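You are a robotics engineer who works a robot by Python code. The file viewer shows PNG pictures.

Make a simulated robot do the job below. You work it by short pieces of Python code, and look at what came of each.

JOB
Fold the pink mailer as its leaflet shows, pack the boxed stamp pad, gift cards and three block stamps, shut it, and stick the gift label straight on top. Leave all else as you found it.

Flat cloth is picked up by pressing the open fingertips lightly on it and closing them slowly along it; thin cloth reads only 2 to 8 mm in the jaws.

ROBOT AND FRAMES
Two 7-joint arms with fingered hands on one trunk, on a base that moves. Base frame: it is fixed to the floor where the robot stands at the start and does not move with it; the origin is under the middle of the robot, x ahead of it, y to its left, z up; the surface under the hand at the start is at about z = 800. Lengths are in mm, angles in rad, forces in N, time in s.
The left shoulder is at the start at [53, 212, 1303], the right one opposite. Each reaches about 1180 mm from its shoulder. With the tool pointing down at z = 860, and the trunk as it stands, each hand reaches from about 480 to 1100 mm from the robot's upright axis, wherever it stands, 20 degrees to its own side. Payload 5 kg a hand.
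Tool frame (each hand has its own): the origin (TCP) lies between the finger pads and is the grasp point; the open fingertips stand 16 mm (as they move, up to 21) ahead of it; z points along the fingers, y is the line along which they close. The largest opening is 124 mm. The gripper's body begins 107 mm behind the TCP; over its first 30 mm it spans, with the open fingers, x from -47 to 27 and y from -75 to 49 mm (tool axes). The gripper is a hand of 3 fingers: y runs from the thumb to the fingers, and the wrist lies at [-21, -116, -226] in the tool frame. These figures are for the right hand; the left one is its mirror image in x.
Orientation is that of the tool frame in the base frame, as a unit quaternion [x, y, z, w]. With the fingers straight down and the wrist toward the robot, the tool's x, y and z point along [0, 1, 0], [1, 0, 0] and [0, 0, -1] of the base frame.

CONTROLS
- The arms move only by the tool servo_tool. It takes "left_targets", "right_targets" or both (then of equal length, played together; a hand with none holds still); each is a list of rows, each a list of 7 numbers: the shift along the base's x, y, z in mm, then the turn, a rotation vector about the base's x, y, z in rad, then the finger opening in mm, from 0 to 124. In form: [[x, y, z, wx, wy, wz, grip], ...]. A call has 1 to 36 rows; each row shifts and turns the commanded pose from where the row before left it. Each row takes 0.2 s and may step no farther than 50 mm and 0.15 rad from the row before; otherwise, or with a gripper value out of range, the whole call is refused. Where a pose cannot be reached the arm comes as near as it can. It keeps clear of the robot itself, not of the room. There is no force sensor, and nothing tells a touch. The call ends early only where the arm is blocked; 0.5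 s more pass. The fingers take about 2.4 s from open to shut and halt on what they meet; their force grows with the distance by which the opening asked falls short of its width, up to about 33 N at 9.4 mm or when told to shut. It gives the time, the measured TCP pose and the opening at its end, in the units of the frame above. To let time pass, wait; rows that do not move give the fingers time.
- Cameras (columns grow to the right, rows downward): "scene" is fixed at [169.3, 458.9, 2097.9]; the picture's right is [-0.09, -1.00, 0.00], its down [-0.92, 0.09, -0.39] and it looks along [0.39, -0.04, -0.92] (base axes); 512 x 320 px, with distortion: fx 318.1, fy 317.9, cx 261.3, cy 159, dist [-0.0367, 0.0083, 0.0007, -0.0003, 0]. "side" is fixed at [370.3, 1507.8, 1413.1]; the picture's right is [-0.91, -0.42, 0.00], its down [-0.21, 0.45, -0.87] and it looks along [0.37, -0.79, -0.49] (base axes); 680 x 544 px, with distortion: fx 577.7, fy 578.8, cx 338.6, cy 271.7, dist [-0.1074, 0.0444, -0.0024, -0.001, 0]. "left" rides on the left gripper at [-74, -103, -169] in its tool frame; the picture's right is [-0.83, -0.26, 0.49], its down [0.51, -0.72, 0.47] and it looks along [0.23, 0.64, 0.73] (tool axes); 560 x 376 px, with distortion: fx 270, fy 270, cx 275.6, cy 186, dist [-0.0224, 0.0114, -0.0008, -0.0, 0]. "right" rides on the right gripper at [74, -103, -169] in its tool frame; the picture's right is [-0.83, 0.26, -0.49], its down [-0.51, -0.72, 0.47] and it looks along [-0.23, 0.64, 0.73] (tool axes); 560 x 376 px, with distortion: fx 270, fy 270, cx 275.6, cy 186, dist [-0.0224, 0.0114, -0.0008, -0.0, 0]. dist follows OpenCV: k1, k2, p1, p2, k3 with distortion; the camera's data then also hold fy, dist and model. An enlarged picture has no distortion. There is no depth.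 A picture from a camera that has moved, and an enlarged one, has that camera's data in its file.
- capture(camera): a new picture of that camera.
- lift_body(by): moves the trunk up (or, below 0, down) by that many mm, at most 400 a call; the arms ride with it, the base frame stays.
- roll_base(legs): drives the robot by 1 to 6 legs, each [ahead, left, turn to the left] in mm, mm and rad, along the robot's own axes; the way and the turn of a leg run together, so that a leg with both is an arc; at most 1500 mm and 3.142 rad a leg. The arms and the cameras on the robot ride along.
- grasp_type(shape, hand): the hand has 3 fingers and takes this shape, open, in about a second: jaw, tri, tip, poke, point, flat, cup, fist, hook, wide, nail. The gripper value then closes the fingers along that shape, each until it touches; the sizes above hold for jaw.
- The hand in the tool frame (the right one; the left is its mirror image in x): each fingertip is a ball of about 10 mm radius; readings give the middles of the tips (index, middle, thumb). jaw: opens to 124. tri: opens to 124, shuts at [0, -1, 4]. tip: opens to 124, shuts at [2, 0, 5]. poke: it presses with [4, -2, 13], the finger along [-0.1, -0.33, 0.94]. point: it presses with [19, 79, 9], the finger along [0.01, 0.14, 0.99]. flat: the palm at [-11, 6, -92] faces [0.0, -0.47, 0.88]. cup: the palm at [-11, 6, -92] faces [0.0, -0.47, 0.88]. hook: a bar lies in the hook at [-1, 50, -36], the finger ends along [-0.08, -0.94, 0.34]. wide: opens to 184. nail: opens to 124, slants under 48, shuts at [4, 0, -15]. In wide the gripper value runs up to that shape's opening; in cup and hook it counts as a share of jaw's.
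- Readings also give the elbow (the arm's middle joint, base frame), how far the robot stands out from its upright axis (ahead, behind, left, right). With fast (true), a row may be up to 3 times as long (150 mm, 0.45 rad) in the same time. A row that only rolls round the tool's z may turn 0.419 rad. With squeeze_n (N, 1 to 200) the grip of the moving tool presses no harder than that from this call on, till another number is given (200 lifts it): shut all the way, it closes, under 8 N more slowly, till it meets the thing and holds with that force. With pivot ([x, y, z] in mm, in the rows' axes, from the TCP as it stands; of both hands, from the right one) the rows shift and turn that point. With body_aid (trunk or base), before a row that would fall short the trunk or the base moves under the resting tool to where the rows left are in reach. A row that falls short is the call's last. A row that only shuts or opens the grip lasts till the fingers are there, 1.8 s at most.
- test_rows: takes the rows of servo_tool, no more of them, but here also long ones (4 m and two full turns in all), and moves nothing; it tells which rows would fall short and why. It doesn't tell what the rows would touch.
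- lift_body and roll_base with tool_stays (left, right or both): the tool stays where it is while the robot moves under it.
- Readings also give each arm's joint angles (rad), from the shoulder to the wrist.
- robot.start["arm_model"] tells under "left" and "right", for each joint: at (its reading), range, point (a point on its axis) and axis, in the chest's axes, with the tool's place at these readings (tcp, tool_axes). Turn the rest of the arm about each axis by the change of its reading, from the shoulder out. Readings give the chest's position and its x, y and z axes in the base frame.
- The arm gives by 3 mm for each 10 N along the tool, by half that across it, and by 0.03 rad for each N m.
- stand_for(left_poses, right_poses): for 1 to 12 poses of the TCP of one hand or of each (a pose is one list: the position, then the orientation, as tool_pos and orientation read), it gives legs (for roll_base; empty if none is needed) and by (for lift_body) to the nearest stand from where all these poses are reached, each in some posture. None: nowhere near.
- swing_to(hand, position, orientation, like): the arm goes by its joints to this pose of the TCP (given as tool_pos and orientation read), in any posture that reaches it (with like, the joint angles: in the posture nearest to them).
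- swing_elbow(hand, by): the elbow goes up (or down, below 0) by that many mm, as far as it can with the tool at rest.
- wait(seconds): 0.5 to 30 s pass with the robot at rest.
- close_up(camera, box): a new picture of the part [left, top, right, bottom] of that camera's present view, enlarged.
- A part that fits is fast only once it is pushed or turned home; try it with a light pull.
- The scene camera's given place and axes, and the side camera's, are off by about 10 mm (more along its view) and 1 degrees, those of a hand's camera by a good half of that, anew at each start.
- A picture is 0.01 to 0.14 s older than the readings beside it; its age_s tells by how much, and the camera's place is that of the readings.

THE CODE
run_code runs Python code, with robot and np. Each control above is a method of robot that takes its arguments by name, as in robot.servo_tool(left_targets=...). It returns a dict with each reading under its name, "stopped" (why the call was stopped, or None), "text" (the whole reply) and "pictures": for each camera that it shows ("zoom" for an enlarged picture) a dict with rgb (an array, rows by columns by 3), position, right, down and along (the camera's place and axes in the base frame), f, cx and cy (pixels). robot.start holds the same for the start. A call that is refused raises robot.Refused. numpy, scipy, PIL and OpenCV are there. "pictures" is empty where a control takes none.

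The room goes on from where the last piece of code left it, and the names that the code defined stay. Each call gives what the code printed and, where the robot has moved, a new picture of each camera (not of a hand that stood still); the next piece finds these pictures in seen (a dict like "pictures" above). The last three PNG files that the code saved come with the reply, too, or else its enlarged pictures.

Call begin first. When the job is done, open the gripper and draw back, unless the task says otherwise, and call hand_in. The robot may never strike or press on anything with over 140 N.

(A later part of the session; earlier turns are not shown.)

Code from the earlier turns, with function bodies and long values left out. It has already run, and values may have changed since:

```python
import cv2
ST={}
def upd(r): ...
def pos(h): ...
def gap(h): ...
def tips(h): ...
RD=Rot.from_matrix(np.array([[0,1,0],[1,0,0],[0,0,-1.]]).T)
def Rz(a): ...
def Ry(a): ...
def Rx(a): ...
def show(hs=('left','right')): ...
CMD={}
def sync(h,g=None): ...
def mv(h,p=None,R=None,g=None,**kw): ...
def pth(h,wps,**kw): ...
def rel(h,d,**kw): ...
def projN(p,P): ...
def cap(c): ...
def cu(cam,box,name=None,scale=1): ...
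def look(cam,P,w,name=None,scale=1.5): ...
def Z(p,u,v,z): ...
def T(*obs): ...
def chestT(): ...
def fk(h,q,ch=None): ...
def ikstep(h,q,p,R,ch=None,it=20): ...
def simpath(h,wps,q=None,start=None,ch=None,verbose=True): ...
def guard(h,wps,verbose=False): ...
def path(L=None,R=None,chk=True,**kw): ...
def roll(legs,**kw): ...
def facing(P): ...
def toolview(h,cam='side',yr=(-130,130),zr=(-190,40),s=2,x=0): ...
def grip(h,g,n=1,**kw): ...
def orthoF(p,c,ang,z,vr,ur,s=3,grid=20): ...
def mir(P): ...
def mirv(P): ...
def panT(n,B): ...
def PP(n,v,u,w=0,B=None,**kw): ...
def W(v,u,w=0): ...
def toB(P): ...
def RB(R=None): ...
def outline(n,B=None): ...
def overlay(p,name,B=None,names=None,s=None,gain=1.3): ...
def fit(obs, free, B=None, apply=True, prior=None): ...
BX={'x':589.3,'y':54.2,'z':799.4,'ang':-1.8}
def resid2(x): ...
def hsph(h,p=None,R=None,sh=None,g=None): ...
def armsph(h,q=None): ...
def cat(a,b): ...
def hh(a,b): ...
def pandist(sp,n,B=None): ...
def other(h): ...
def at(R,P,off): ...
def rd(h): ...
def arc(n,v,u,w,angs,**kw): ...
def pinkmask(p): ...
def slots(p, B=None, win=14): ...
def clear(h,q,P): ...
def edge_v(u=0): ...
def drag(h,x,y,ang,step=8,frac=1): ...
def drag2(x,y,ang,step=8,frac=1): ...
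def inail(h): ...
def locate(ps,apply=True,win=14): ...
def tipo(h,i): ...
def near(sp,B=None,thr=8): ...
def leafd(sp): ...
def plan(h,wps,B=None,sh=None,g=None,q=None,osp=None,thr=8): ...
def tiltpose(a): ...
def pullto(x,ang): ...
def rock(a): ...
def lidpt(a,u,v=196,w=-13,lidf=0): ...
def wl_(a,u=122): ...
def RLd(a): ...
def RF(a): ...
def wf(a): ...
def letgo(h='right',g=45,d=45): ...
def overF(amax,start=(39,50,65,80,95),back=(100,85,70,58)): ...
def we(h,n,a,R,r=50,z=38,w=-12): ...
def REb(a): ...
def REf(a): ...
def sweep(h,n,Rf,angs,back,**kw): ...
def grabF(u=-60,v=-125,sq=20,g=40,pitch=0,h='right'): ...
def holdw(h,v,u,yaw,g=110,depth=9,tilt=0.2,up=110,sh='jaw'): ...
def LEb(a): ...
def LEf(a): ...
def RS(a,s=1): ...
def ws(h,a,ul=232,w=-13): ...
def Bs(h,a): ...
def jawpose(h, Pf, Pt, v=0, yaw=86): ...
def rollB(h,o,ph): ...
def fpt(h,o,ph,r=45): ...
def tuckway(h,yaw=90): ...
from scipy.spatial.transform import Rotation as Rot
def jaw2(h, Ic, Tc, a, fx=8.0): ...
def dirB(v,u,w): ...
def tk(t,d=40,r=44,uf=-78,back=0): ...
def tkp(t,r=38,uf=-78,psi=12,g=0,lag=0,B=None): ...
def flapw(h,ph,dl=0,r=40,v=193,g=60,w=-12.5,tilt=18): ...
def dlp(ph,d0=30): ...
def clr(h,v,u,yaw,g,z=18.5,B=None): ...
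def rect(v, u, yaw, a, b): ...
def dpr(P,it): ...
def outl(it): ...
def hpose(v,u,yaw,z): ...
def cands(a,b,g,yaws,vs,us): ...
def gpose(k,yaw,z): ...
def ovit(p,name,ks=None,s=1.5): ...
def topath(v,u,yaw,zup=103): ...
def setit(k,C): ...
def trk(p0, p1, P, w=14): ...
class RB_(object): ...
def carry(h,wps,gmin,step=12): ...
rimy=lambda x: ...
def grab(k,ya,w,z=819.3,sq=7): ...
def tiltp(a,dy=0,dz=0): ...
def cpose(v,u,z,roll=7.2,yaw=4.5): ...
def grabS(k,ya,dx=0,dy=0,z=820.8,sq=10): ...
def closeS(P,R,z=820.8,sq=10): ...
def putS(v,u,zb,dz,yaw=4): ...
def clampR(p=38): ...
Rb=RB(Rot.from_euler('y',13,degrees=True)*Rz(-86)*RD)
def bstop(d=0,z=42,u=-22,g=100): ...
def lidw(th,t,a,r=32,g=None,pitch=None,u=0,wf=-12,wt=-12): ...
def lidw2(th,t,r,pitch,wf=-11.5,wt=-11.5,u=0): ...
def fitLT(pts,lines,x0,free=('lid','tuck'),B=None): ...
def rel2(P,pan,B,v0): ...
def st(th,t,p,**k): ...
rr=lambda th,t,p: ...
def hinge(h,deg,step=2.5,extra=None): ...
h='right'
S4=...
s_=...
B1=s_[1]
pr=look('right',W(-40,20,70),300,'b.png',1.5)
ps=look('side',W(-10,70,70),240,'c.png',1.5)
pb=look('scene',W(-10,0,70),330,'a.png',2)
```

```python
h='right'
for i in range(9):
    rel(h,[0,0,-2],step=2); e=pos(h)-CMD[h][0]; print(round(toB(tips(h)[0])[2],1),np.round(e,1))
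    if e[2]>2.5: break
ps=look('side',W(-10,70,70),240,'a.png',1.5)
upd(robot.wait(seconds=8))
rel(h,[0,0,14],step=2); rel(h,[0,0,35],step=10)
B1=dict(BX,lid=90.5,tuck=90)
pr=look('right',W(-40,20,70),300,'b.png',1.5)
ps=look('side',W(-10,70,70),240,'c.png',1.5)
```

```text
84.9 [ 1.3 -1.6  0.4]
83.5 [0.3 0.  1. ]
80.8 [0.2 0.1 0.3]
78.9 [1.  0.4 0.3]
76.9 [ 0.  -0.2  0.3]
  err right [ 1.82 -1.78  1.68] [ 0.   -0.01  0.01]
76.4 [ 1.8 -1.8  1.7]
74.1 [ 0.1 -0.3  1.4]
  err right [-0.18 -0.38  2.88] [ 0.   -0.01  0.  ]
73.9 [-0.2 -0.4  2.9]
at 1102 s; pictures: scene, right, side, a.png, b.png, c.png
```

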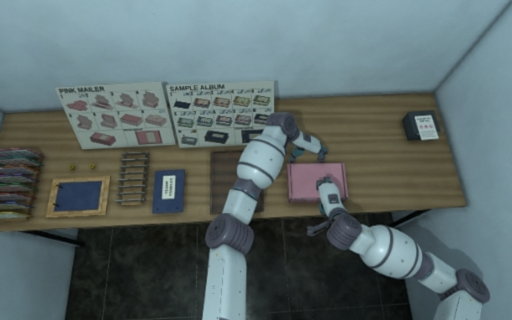

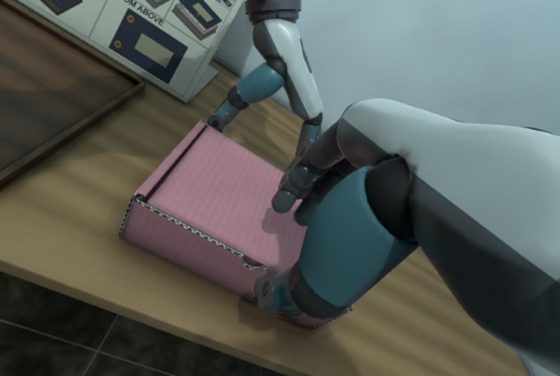

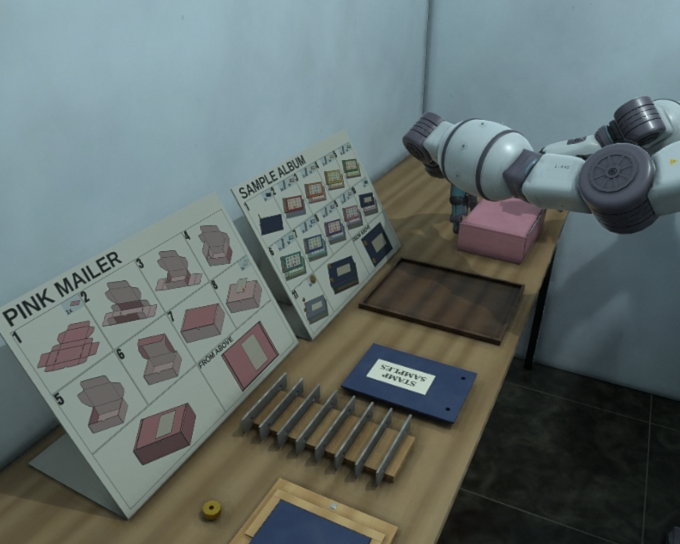

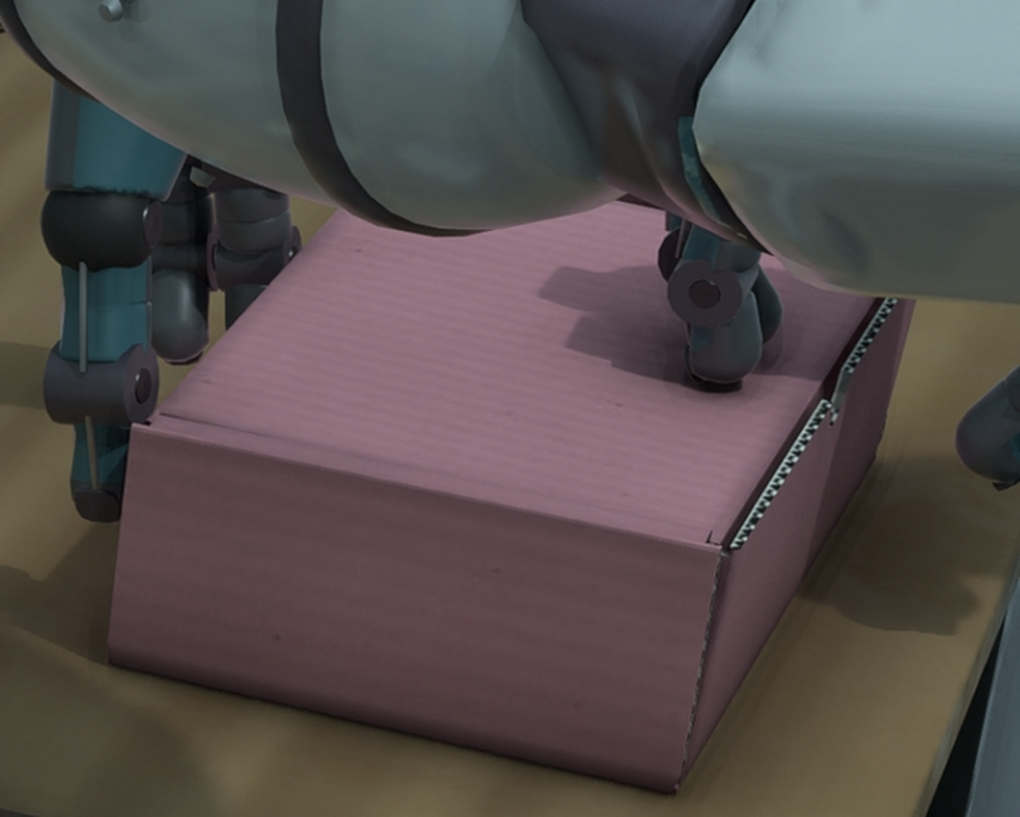

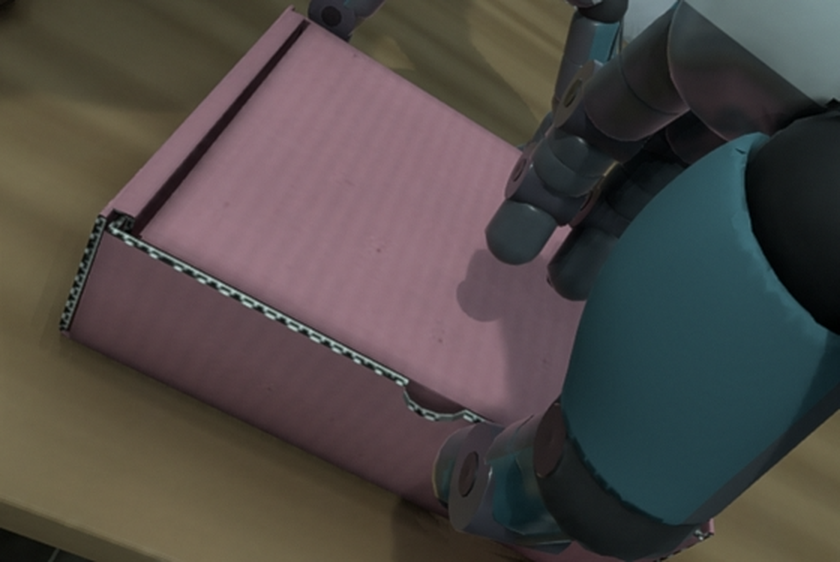

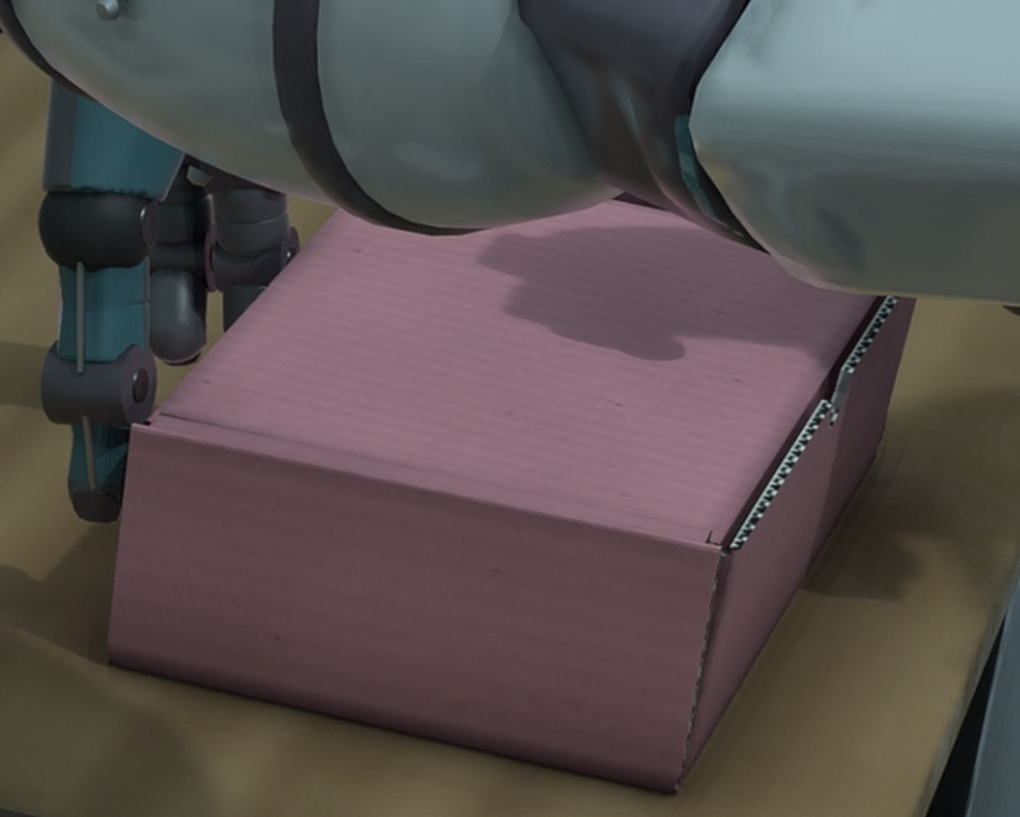

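```python
pth('left',[bstop(20)],step=6); pth('left',[(bstop(25)[0]+dirB(0,20,110),Rb,100),(bstop(0)[0]+dirB(-30,200,150),Rb,60),(np.array([450,620,1050.]),Rz(-30)*RD,60)]); sync('left')
pth('right',[(np.array([480,60,990.]),Rz(0)*Ry(-15)*RD,52)]); sync('right')
upd(robot.wait(seconds=10))
BX.update(lid=92.5,tuck=88,fL=95,fR=95)
pb=look('scene',W(0,0,60),330,'a.png',2); overlay(pb,'a.png',s=2)
pd1=look('scene',[780,-330,860],260,'b.png',2)
pd2=look('side',[780,-330,850],240,'c.png',1.5)
```

```text
err left [ 1.8 -2.1 -0.2] [-0. -0.  0.]
at 1120 s; pictures: scene, right, left, side, a.png, b.png, c.png
```

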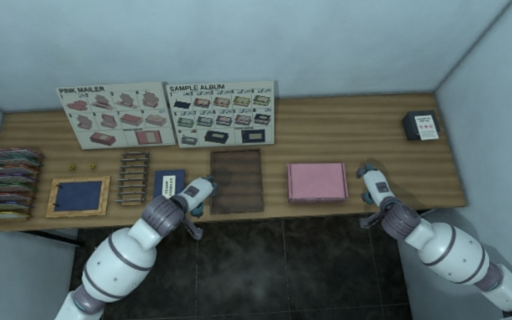

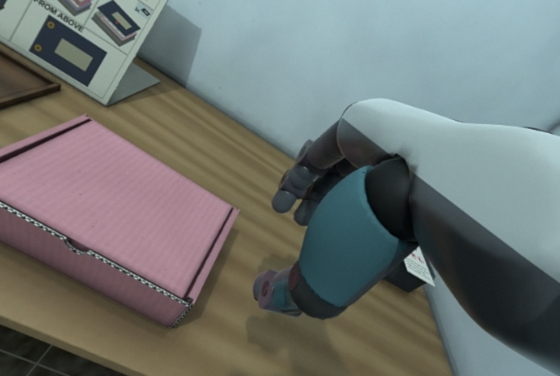

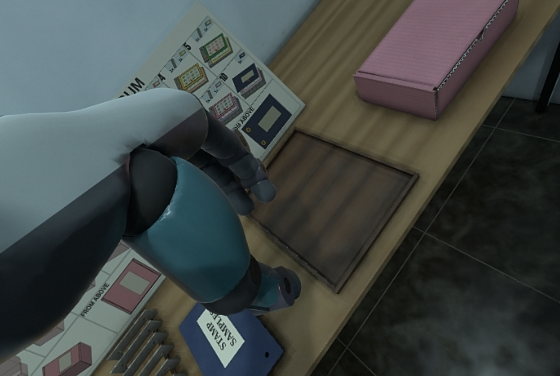

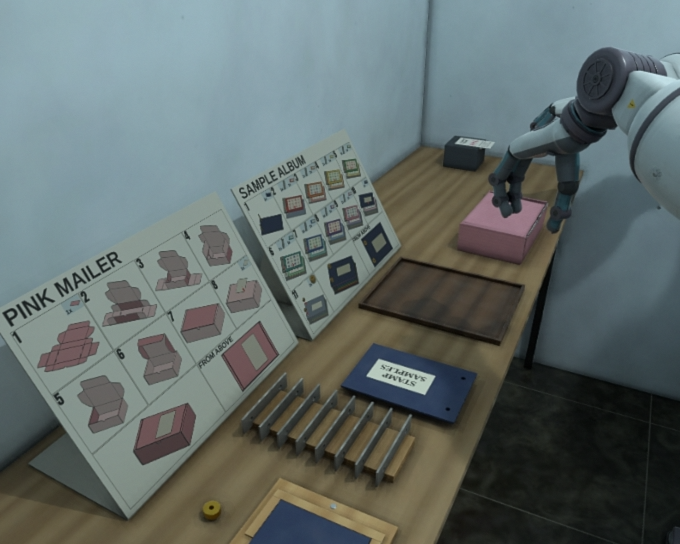

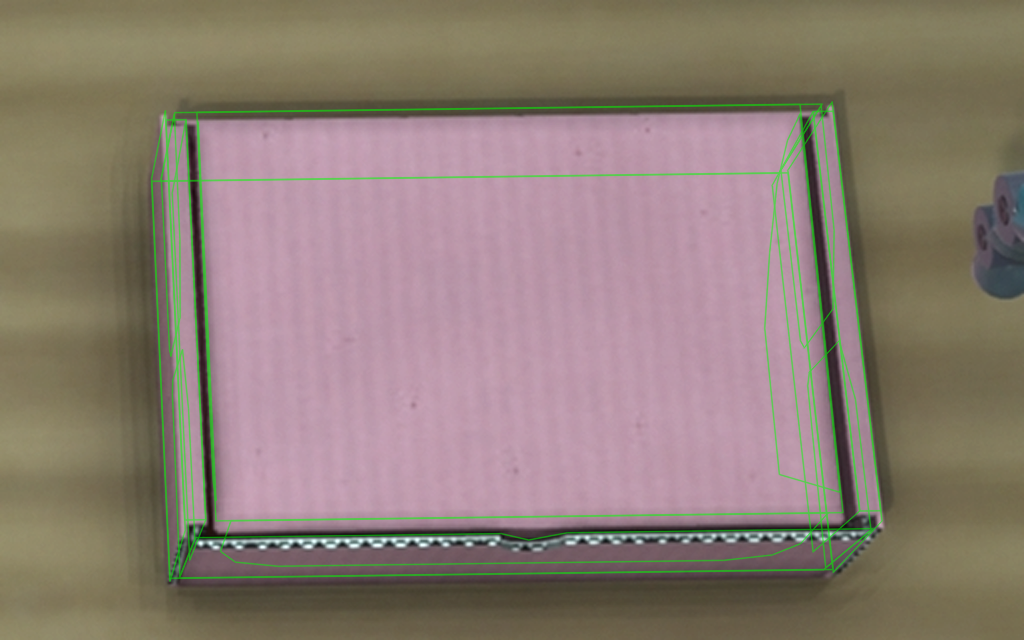

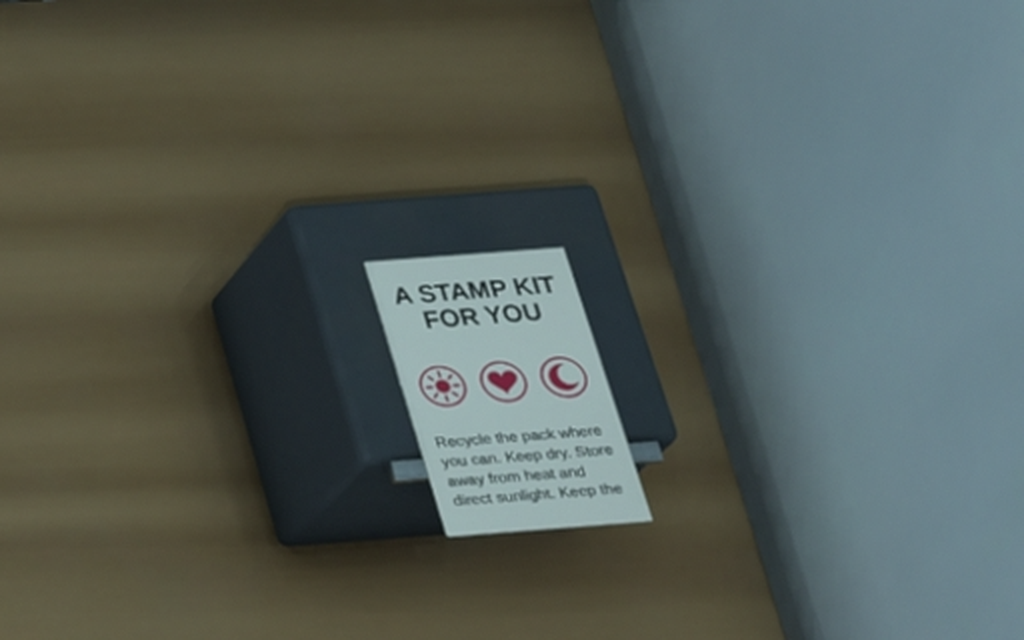

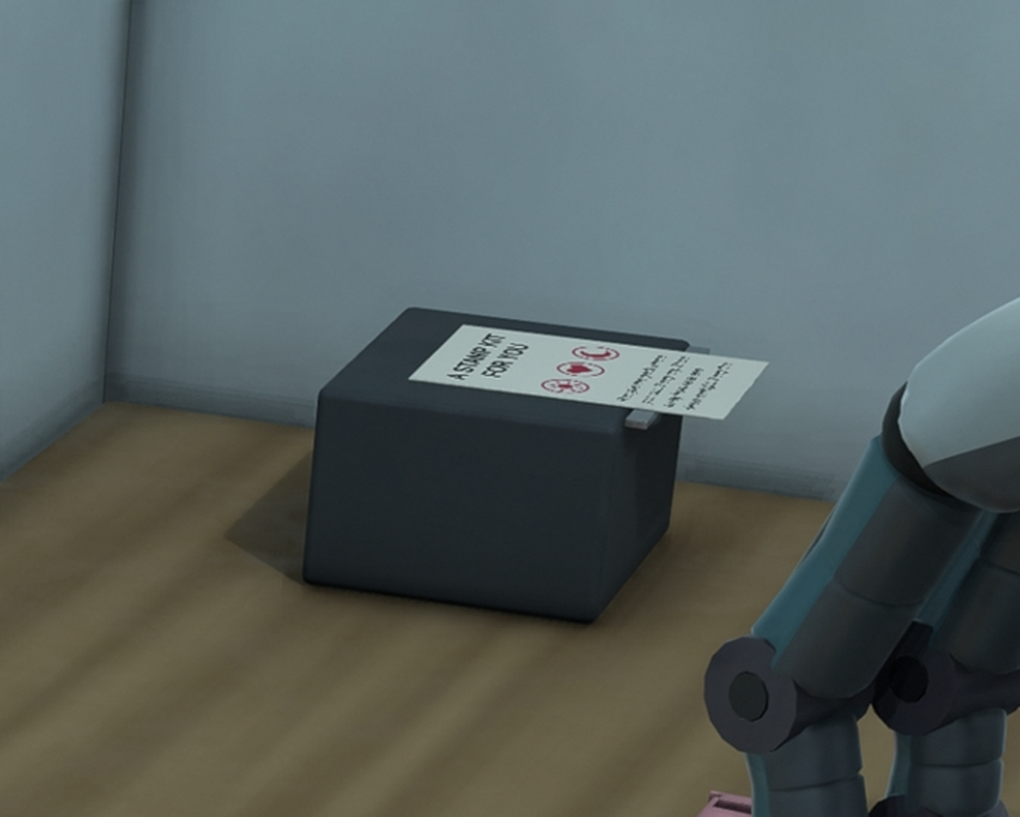

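```python
LC=np.array([T((pd1,*a),(pd2,*b))[0] for a,b in (((364,262),(408,379)),((564,247),(463,325)),((652,520),(769,362)),((446,537),(722,419)))]); print(LC)
print([T((pd1,*a),(pd2,*b)) for a,b in (((288,209),(320,393)),((280,545),(595,622)),((393,476),(646,424)),((213,303),(304,582)),((594,186),(410,308)))])
print('wall',[Z(pd1,*a,800) for a in ((592,10),(700,340),(785,635))])
print('len',np.linalg.norm(LC[0]-LC[3]),np.linalg.norm(LC[1]-LC[2]),'wid',np.linalg.norm(LC[0]-LC[1]),np.linalg.norm(LC[3]-LC[2]),np.degrees(np.arctan2(*(LC[0]+LC[1]-LC[2]-LC[3])[[1,0]])))
p=cu('side',[205,310,290,400],'a.png',1.6)
p2=cu('scene',[120,118,175,152],'b.png',2)
show()
```

```text
[[ 804.32 -275.61  874.06]
 [ 804.18 -351.89  873.92]
 [ 690.18 -350.86  874.45]
 [ 690.4  -274.85  874.21]]
[(array([ 830.8 , -254.93,  871.13]), array([0.3, 0.3])), (array([ 722.84, -253.76,  801.48]), array([0.3, 0.3])), (array([ 715.49, -262.89,  873.01]), array([0.6, 0.6])), (array([ 830.39, -255.67,  799.84]), array([0.4, 0.4])), (array([ 829.81, -371.85,  872.14]), array([0.1, 0.1]))]
wall [array([ 950.09, -443.63,  800.  ]), array([ 797.09, -441.74,  800.  ]), array([ 670.18, -435.81,  800.  ])]
len 113.92945957995859 114.00188218945809 wid 76.28192154168153 76.01511118769318 -0.44976506877460865
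left p [ 451.7  618.  1049.3] y [ 0.87 -0.5  -0.  ] z [-0. -0. -1.] gap 59.9 jaw elb [  49.7  989.8 1164.7] q [ 1.05  1.18 -0.61  2.19  1.19 -1.22  0.33]
right p [479.4  58.7 989.7] y [0.97 0.   0.26] z [ 0.26  0.01 -0.97] gap 52.4 jaw elb [  20.3 -293.6 1130.4] q [ 0.84  1.16 -0.66  2.3   0.45 -1.17  1.04]
t 1120.2 out [704.0, 260.0, 739.0, 734.0] base [-155.8, 343.2, 0.0] chest [-119.8, 345.6, 1310.8]
at 1120 s; pictures: a.png, b.png
```

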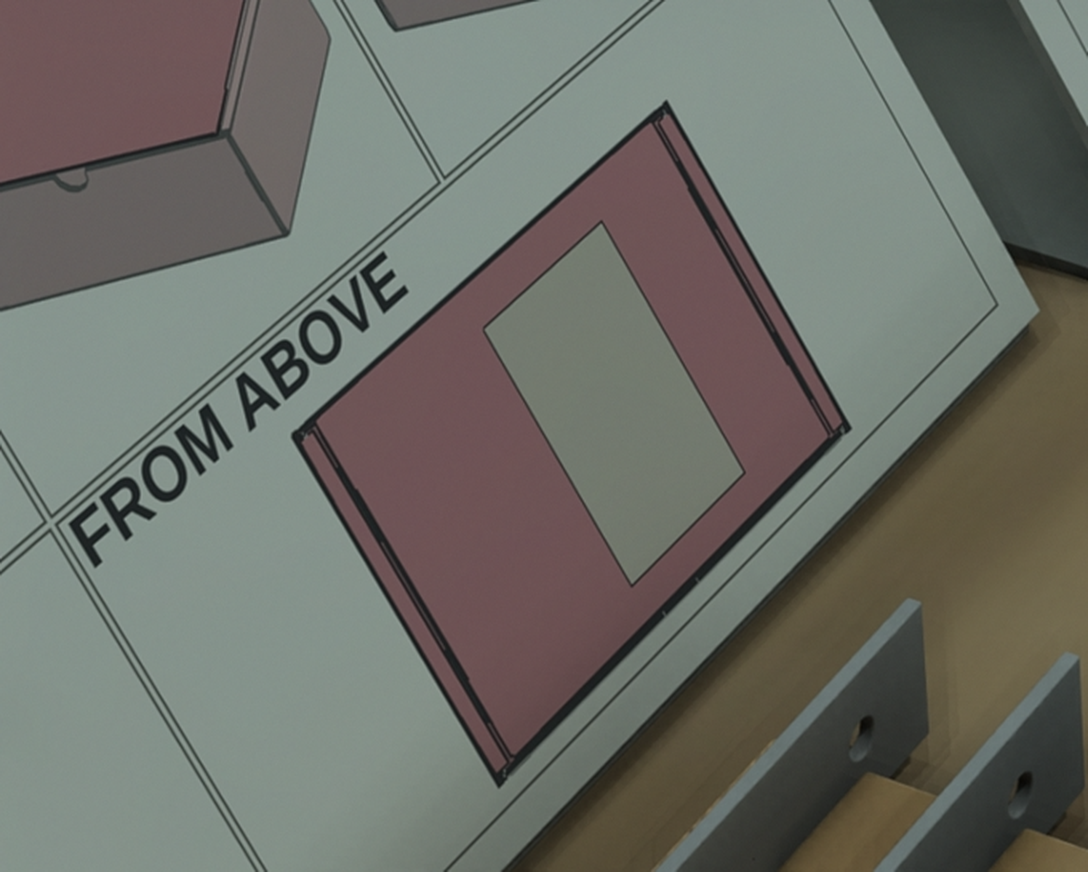

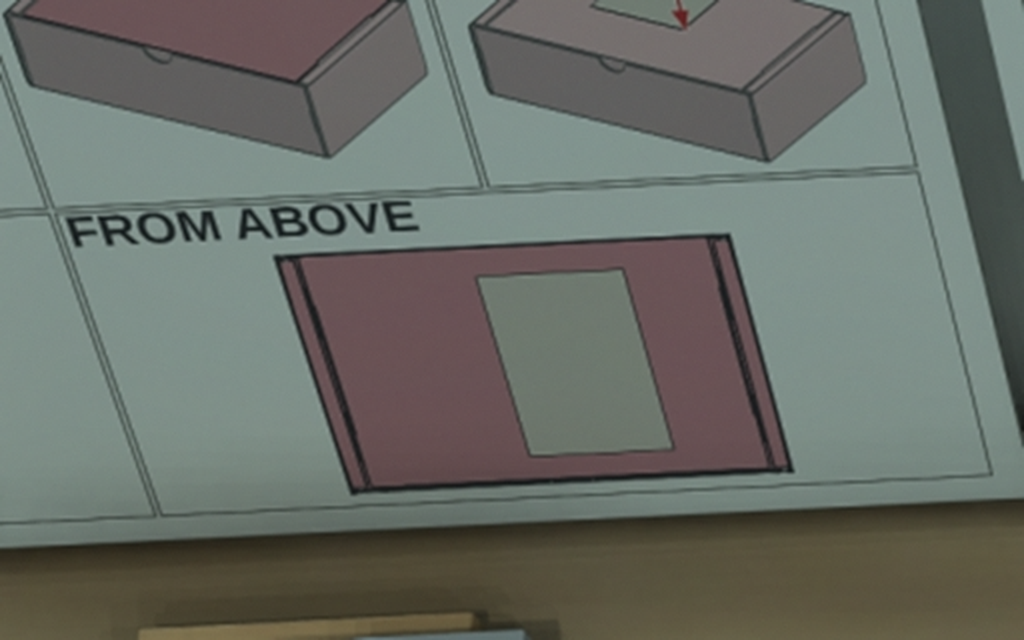

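```python
Hm=cv2.getPerspectiveTransform(np.float32([[275,256],[730,234],[793,471],[353,494]]),np.float32([[76.5,118.5],[76.5,-118.5],[-76.5,-118.5],[-76.5,118.5]]))
Lq=cv2.perspectiveTransform(np.float32([[[476,277],[623,268],[675,449],[531,457]]]),Hm)[0]; print(Lq,Lq.mean(0))
Hm=cv2.getPerspectiveTransform(np.float32([[291,436],[667,100],[852,429],[499,787]]),np.float32([[76.5,118.5],[76.5,-118.5],[-76.5,-118.5],[-76.5,118.5]]))
Lq=cv2.perspectiveTransform(np.float32([[[483,329],[602,221],[745,472],[632,586]]]),Hm)[0]; print(Lq,Lq.mean(0))
h='right'
for yaw,p_ in ((0,26),(-12,26),(0,30)):
    Rl=Rz(yaw)*Ry(-(90-p_))*RD; M=np.array([706.,-313,874]); G=M-Rl.apply([0,0,4.2])
    wl=[(np.array([600,-120,990.]),Rz(yaw)*Ry(-45)*RD,26),(G+[-70,0,50],Rl,26),(G+[-50,0,0],Rl,26),(G,Rl,26)]
    print(yaw,p_); q=plan(h,wl,thr=30); print(np.round(q,2),clear(h,q,G) , robot.test_rows(right_targets=[list(wl[0][0]-CMD[h][0])+list((wl[0][1]*CMD[h][1].inv()).as_rotvec())+[26],list(G-wl[0][0])+list((Rl*wl[0][1].inv()).as_rotvec())+[26]])['text'][:200])
```

```text
[[ 57.55  18.99]
 [ 58.68 -58.27]
 [-58.08 -58.83]
 [-58.43  18.61]] [ -0.07 -19.87]
[[ 57.73  17.91]
 [ 57.71 -58.89]
 [-57.19 -58.93]
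 [-57.53  17.82]] [  0.18 -20.52]
0 26
0 [ 600. -120.  990.] q [ 1.9 -0.3 -0.5  1.5]  wall 23   {}
1 [ 632. -313.  926.] q [ 1.3 -0.8  0.4  1.3]  wall 30   {}
2 [ 652. -313.  876.] q [ 1.2 -0.8  0.5  1.2]  table 5   {'table': (22.9, 'wrist')}
3 [ 702. -313.  876.] q [ 1.  -0.8  0.6  1.2]  table 5   {'table': (22.0, 'wrist')}
Traceback (most recent call last):
  File "code182", line 9, in <module>
    print(yaw,p_); q=plan(h,wl,thr=30); print(np.round(q,2),clear(h,q,G) , robot.test_rows(right_targets=[list(wl[0][0]-CMD[h][0])+list((wl[0][1]*CMD[h][1].inv()).as_rotvec())+[26],list(G-wl[0][0])+list((Rl*wl[0][1].inv()).as_rotvec())+[26]])['text'][:200])
                                                            ~~~~~^^^^^^^
IndexError: index 3 is out of bounds for axis 0 with size 3
at 1120 s; pictures: none, as the robot has not moved
```

```python
h='right'
for yaw,p_ in ((0,30),(-10,30),(0,34)):
    Rl=Rz(yaw)*Ry(-(90-p_))*RD; M=np.array([706.,-313,874]); G=M-Rl.apply([0,0,4.2])
    wl=[(np.array([580,0,990.]),Rz(-10)*Ry(-35)*RD,26),(np.array([640,-130,980.]),Rz(-15)*Ry(-50)*RD,26),(G+[-60,0,50],Rl,26),(G+[-45,0,0],Rl,26),(G,Rl,26)]
    print(yaw,p_); q=np.array(ST['right_joint angles'])
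    for w in wl:
        o=simpath(h,[w[:2]],q=q,verbose=False); q=o[-1][0]; cs=[clear(h,a[0],a[1]) for a in o]; sp=cat(hsph(h,w[0],w[1],'jaw',26),armsph(h,q))
        print(np.round(w[0]),{k:round(min(c[k] for c in cs)) for k in ('wall','table')},'minY',round((sp[0][:,1]-sp[1]).min()),sp[2][(sp[0][:,1]-sp[1]).argmin()],'elbow',np.round(o[-1][1][3]),np.round(q,1))
```

```text
0 30
[580.   0. 990.] {'wall': 38, 'table': 249} minY -360 arm elbow [  21. -272. 1078.] [ 0.7  1.1 -0.6  2.1 -0.1 -1.   1.2]
[ 640. -130.  980.] {'wall': 55, 'table': 171} minY -357 arm elbow [  -8. -269. 1060.] [ 0.6  1.  -0.5  1.9 -0.5 -0.8  1.5]
[ 642. -313.  926.] {'wall': 31, 'table': 74} minY -415 wrist elbow [  11. -106.  904.] [ 0.6  0.5  0.5  1.3 -1.3  0.5  1.7]
[ 657. -313.  876.] {'wall': 31, 'table': 23} minY -415 wrist elbow [ 41. -81. 899.] [ 0.6  0.4  0.5  1.2 -1.2  0.6  1.5]
[ 702. -313.  876.] {'wall': 32, 'table': 23} minY -415 wrist elbow [ 88. -79. 918.] [ 0.7  0.4  0.5  1.  -1.2  0.6  1.4]
-10 30
[580.   0. 990.] {'wall': 38, 'table': 249} minY -360 arm elbow [  21. -272. 1078.] [ 0.7  1.1 -0.6  2.1 -0.1 -1.   1.2]
[ 640. -130.  980.] {'wall': 55, 'table': 171} minY -357 arm elbow [  -8. -269. 1060.] [ 0.6  1.  -0.5  1.9 -0.5 -0.8  1.5]
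[ 642. -312.  926.] {'wall': 58, 'table': 74} minY -369 wrist elbow [ -46. -236. 1003.] [ 0.4  0.9 -0.1  1.4 -1.8 -0.2  2.7]
[ 657. -312.  876.] {'wall': 76, 'table': 23} minY -369 wrist elbow [ -19. -234. 1007.] [ 0.5  0.9 -0.3  1.3 -1.9 -0.4  2.8]
[ 702. -312.  876.] {'wall': 77, 'table': 23} minY -369 wrist elbow [  29. -223. 1010.] [ 0.7  0.9 -0.4  1.2 -2.  -0.4  2.9]
0 34
[580.   0. 990.] {'wall': 38, 'table': 249} minY -360 arm elbow [  21. -272. 1078.] [ 0.7  1.1 -0.6  2.1 -0.1 -1.   1.2]
[ 640. -130.  980.] {'wall': 55, 'table': 171} minY -357 arm elbow [  -8. -269. 1060.] [ 0.6  1.  -0.5  1.9 -0.5 -0.8  1.5]
[ 643. -313.  926.] {'wall': 31, 'table': 92} minY -415 wrist elbow [ -15. -158.  933.] [ 0.5  0.6  0.3  1.4 -1.2  0.4  1.8]
[ 658. -313.  876.] {'wall': 31, 'table': 41} minY -415 wrist elbow [  18. -121.  915.] [ 0.6  0.5  0.3  1.2 -1.2  0.5  1.6]
[ 703. -313.  876.] {'wall': 32, 'table': 40} minY -415 wrist elbow [  67. -114.  929.] [ 0.7  0.5  0.3  1.1 -1.2  0.5  1.5]
at 1120 s; pictures: none, as the robot has not moved
```

```python
h='right'
Rl=Rz(-4)*Ry(-60)*RD; M=np.array([706.,-313,874]); G=M-Rl.apply([0,0,4.2])
wl=[(np.array([580,0,990.]),Rz(-5)*Ry(-35)*RD,26),(np.array([630,-110,980.]),Rz(-5)*Ry(-50)*RD,26),(np.array([635,-210,960.]),Rz(-4)*Ry(-57)*RD,26),(np.array([640,-270,940.]),Rl,26),(G+[-60,0,50],Rl,26)]
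for w in wl:
    pth(h,[w],step=25); q=np.array(ST['right_joint angles']); sp=cat(hsph(h),armsph(h,q)); print(np.round(pos(h)),np.round(q,1),ST['right_elbow'],'minY',round((sp[0][:,1]-sp[1]).min()))
sync(h,26)
pr=look('right',[730,-313,874],220,'b.png',1.5)
pd1=look('scene',[720,-320,870],300,'a.png',2)
pd2=look('side',[700,-320,880],300,'c.png',1.5)
```

```text
err right [ 2.5 -0.1  1. ] [-0.01  0.    0.  ]
[582.  -0. 991.] [ 0.7  1.1 -0.6  2.1 -0.  -0.9  1.2] [14.5, -281.1, 1088.1] minY -369
  err right [2.4 1.6 0.1] [-0. -0. -0.]
[ 632. -108.  980.] [ 0.5  1.  -0.4  1.9 -0.5 -0.5  1.5] [-26.4, -270.0, 1053.5] minY -358
[ 636. -209.  960.] [ 0.4  0.8 -0.   1.7 -0.8 -0.2  1.6] [-61.5, -220.5, 984.4] minY -310
  err right [2.5 0.7 0.2] [-0.01  0.   -0.  ]
[ 642. -269.  940.] [ 0.4  0.6  0.2  1.5 -1.   0.1  1.6] [-38.2, -156.5, 925.3] minY -353
  err right [1.83 1.75 1.3 ] [-0.01  0.   -0.  ]
[ 644. -311.  927.] [ 0.5  0.6  0.3  1.4 -1.   0.3  1.5] [-19.6, -145.6, 923.7] minY -394
at 1127 s; pictures: scene, right, side, b.png, a.png, c.png
```

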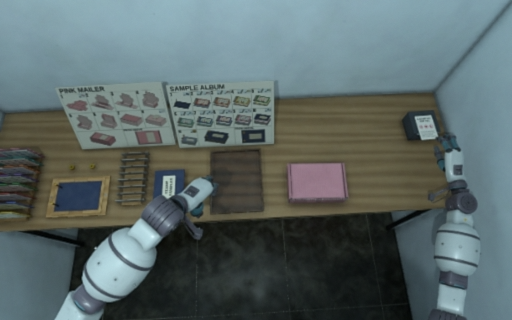

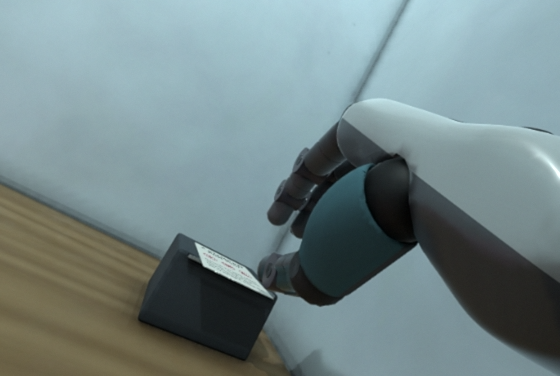

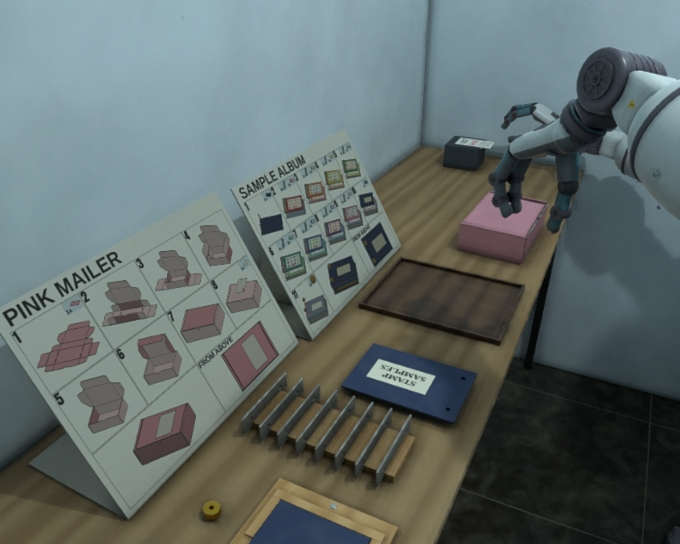

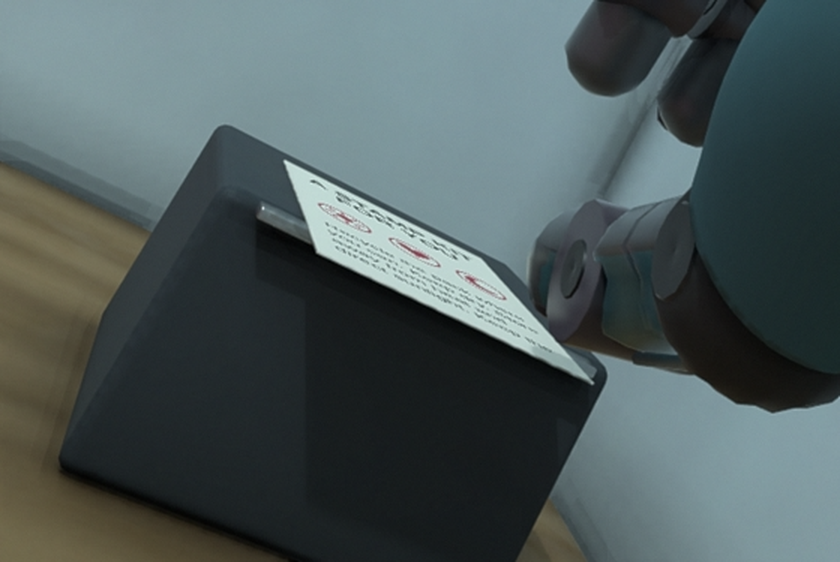

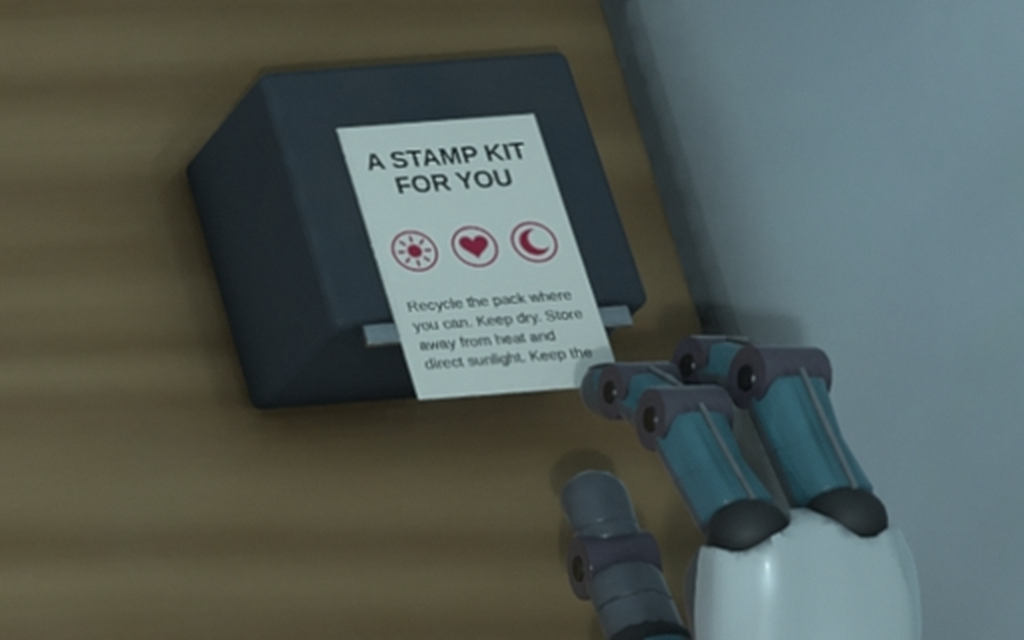

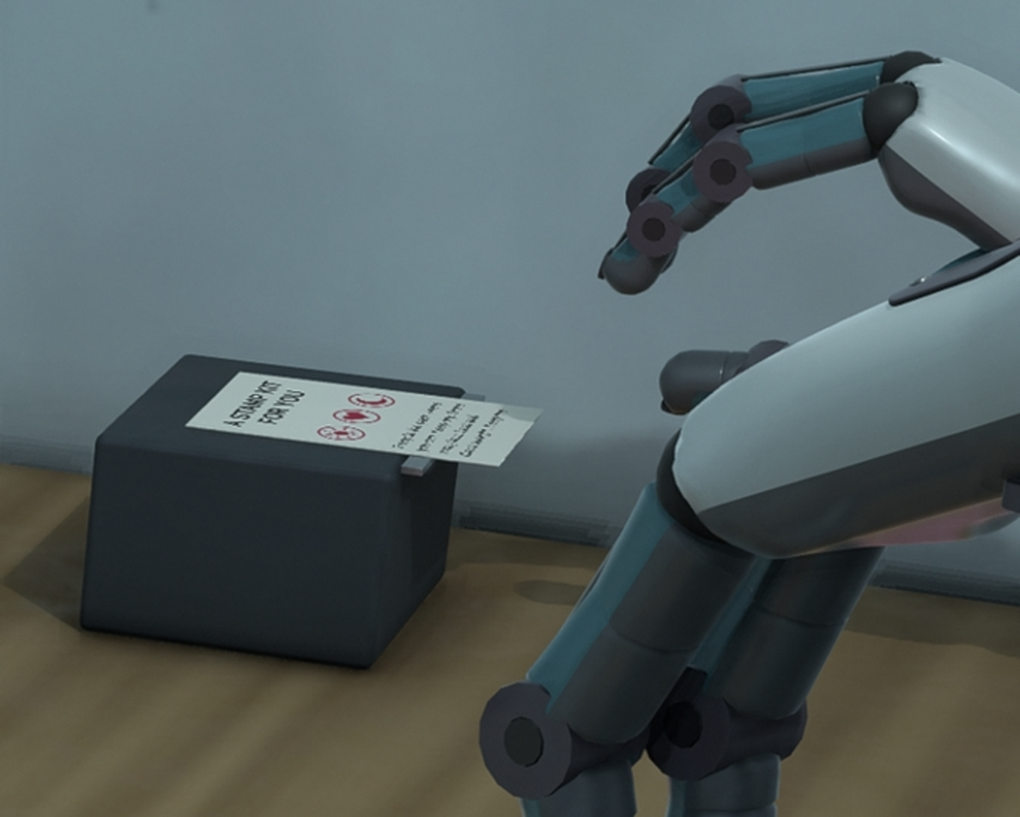

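```python
print(pos('right'),gap('right'),tips('right'))
print(pos('left'),gap('left'))
print(BX)
print(M,G,LC)
for c in ['scene','side','right','left']:
    p=cap(c)
    from PIL import Image
    Image.fromarray(p['rgb']).save(f'/tmp/{c}.png') if c!='left' else None
```

```text
[ 644.2 -311.   927.4] 26.4 [[ 661.05 -303.61  943.57]
 [ 658.6  -327.99  944.47]
 [ 635.25 -310.3   904.97]]
[ 451.   618.8 1049.9] 59.9
{'x': 551.8639996116971, 'y': 194.73043978447055, 'z': 802, 'ang': -4.1191259851975826, 'F': 87, 'B': 89.5, 'lid': 92.5, 'fL': 95, 'tuck': 88, 'fR': 95, 'eBR': 90, 'eFR': 90, 'eBL': 90, 'eFL': 90, 'oL': 90, 'rL': 90, 'iL': 90, 'oR': 90, 'rR': 90, 'iR': 90}
[ 706. -313.  874.] [ 702.37 -312.75  876.1 ] [[ 804.32 -275.61  874.06]
 [ 804.18 -351.89  873.92]
 [ 690.18 -350.86  874.45]
 [ 690.4  -274.85  874.21]]
at 1127 s; pictures: scene.png, side.png, right.png
```

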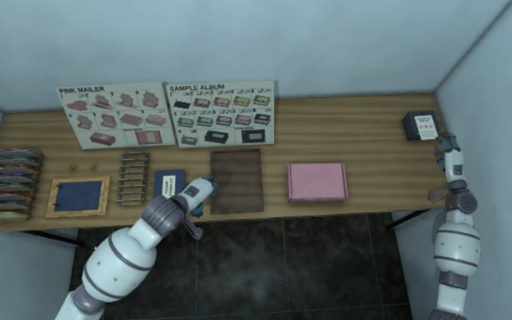

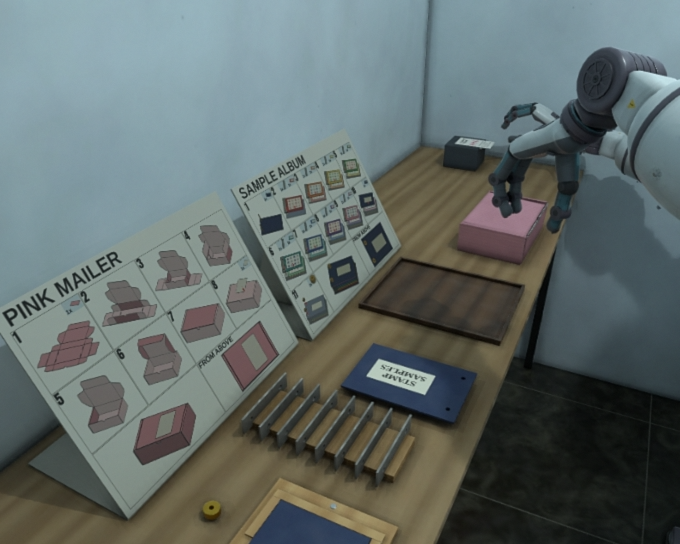

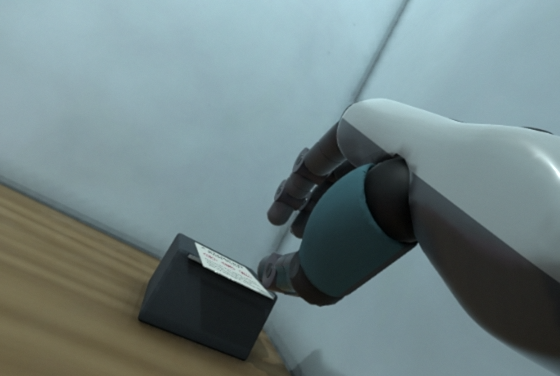

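```python
cu('side',[190,290,310,410],'/tmp/a.png',1.5)
cu('side',[200,245,290,325],'/tmp/b.png',1.5)
cu('scene',[395,100,465,160],'/tmp/c.png',1.5)
```

```text
at 1127 s; pictures: a.png, b.png, c.png
```

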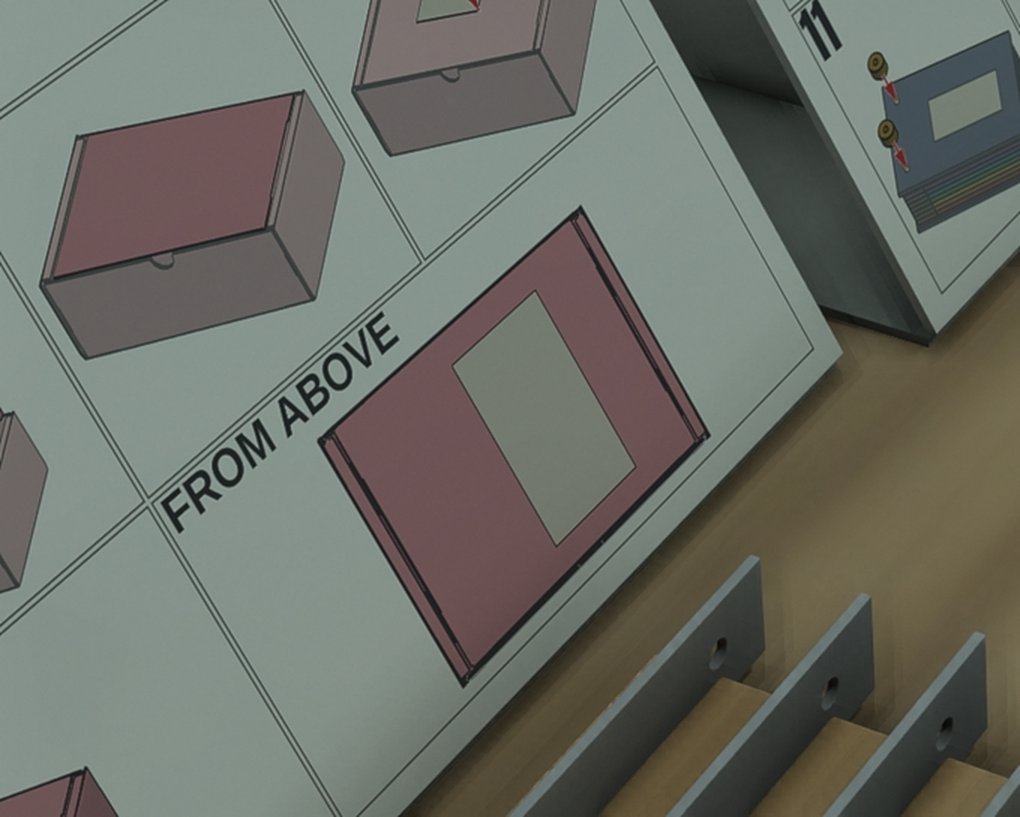

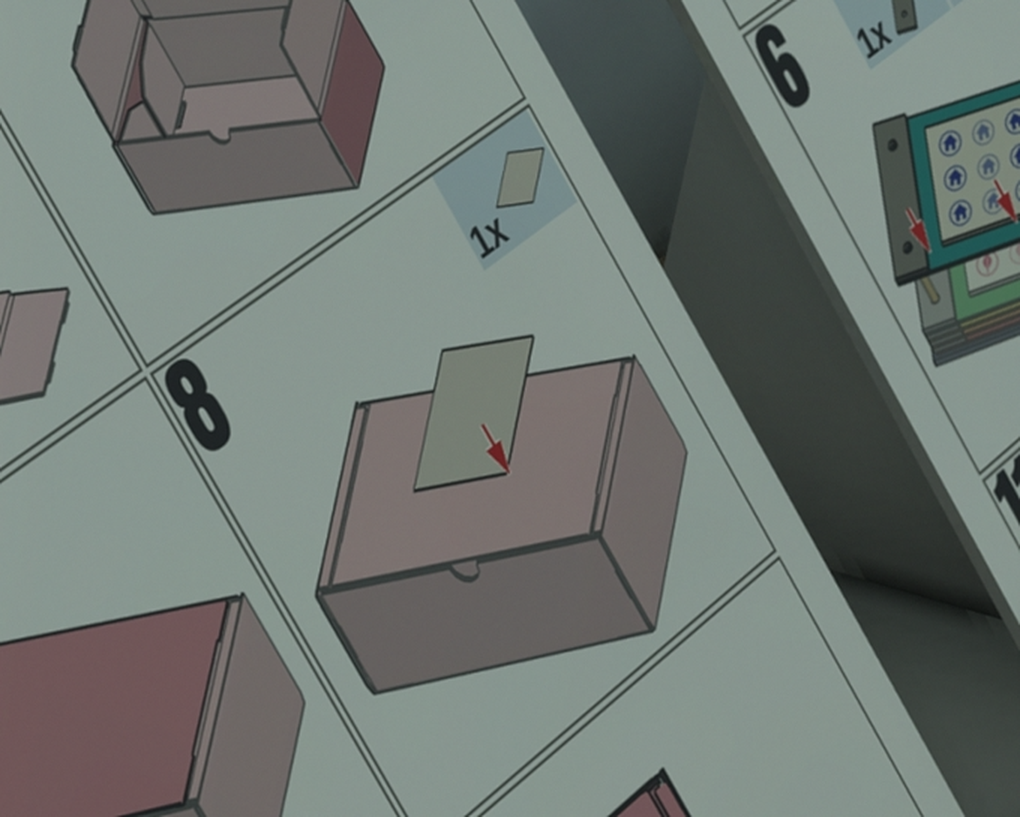

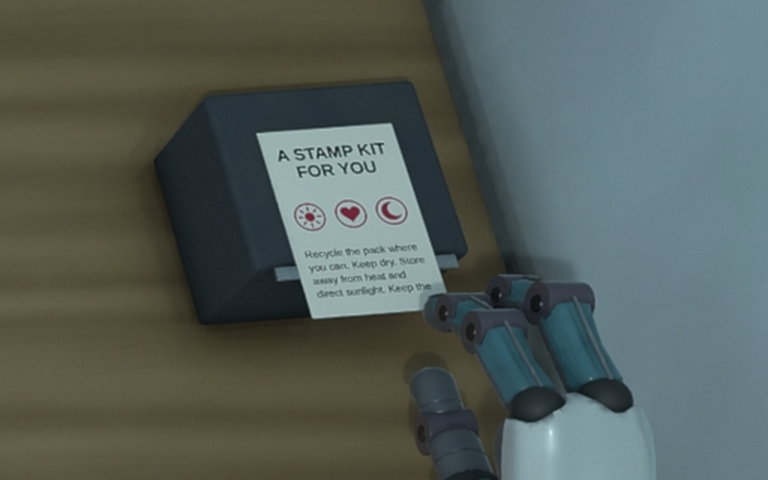

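```python
mv('right',G+[-45,0,0],Rl,26,step=12)
print(pos('right'),tips('right'))
pr=look('right',[715,-313,874],170,'/tmp/a.png',1.5)
print(projN(pr,LC).round(0))
ps=look('side',[700,-313,874],200,'/tmp/b.png',1.5)
pc=look('scene',[720,-313,874],240,'/tmp/c.png',1.5)
```

```text
err right [-2.47 -0.35 -1.5 ] [ 0.  0. -0.]
[ 654.9 -313.1  874.6] [[ 671.73 -305.86  890.86]
 [ 669.29 -330.24  891.52]
 [ 645.98 -312.2   852.17]]
[[134. 113.]
 [294. 201.]
 [413. 257.]
 [189. 134.]]
at 1128 s; pictures: scene, right, side, a.png, b.png, c.png
```

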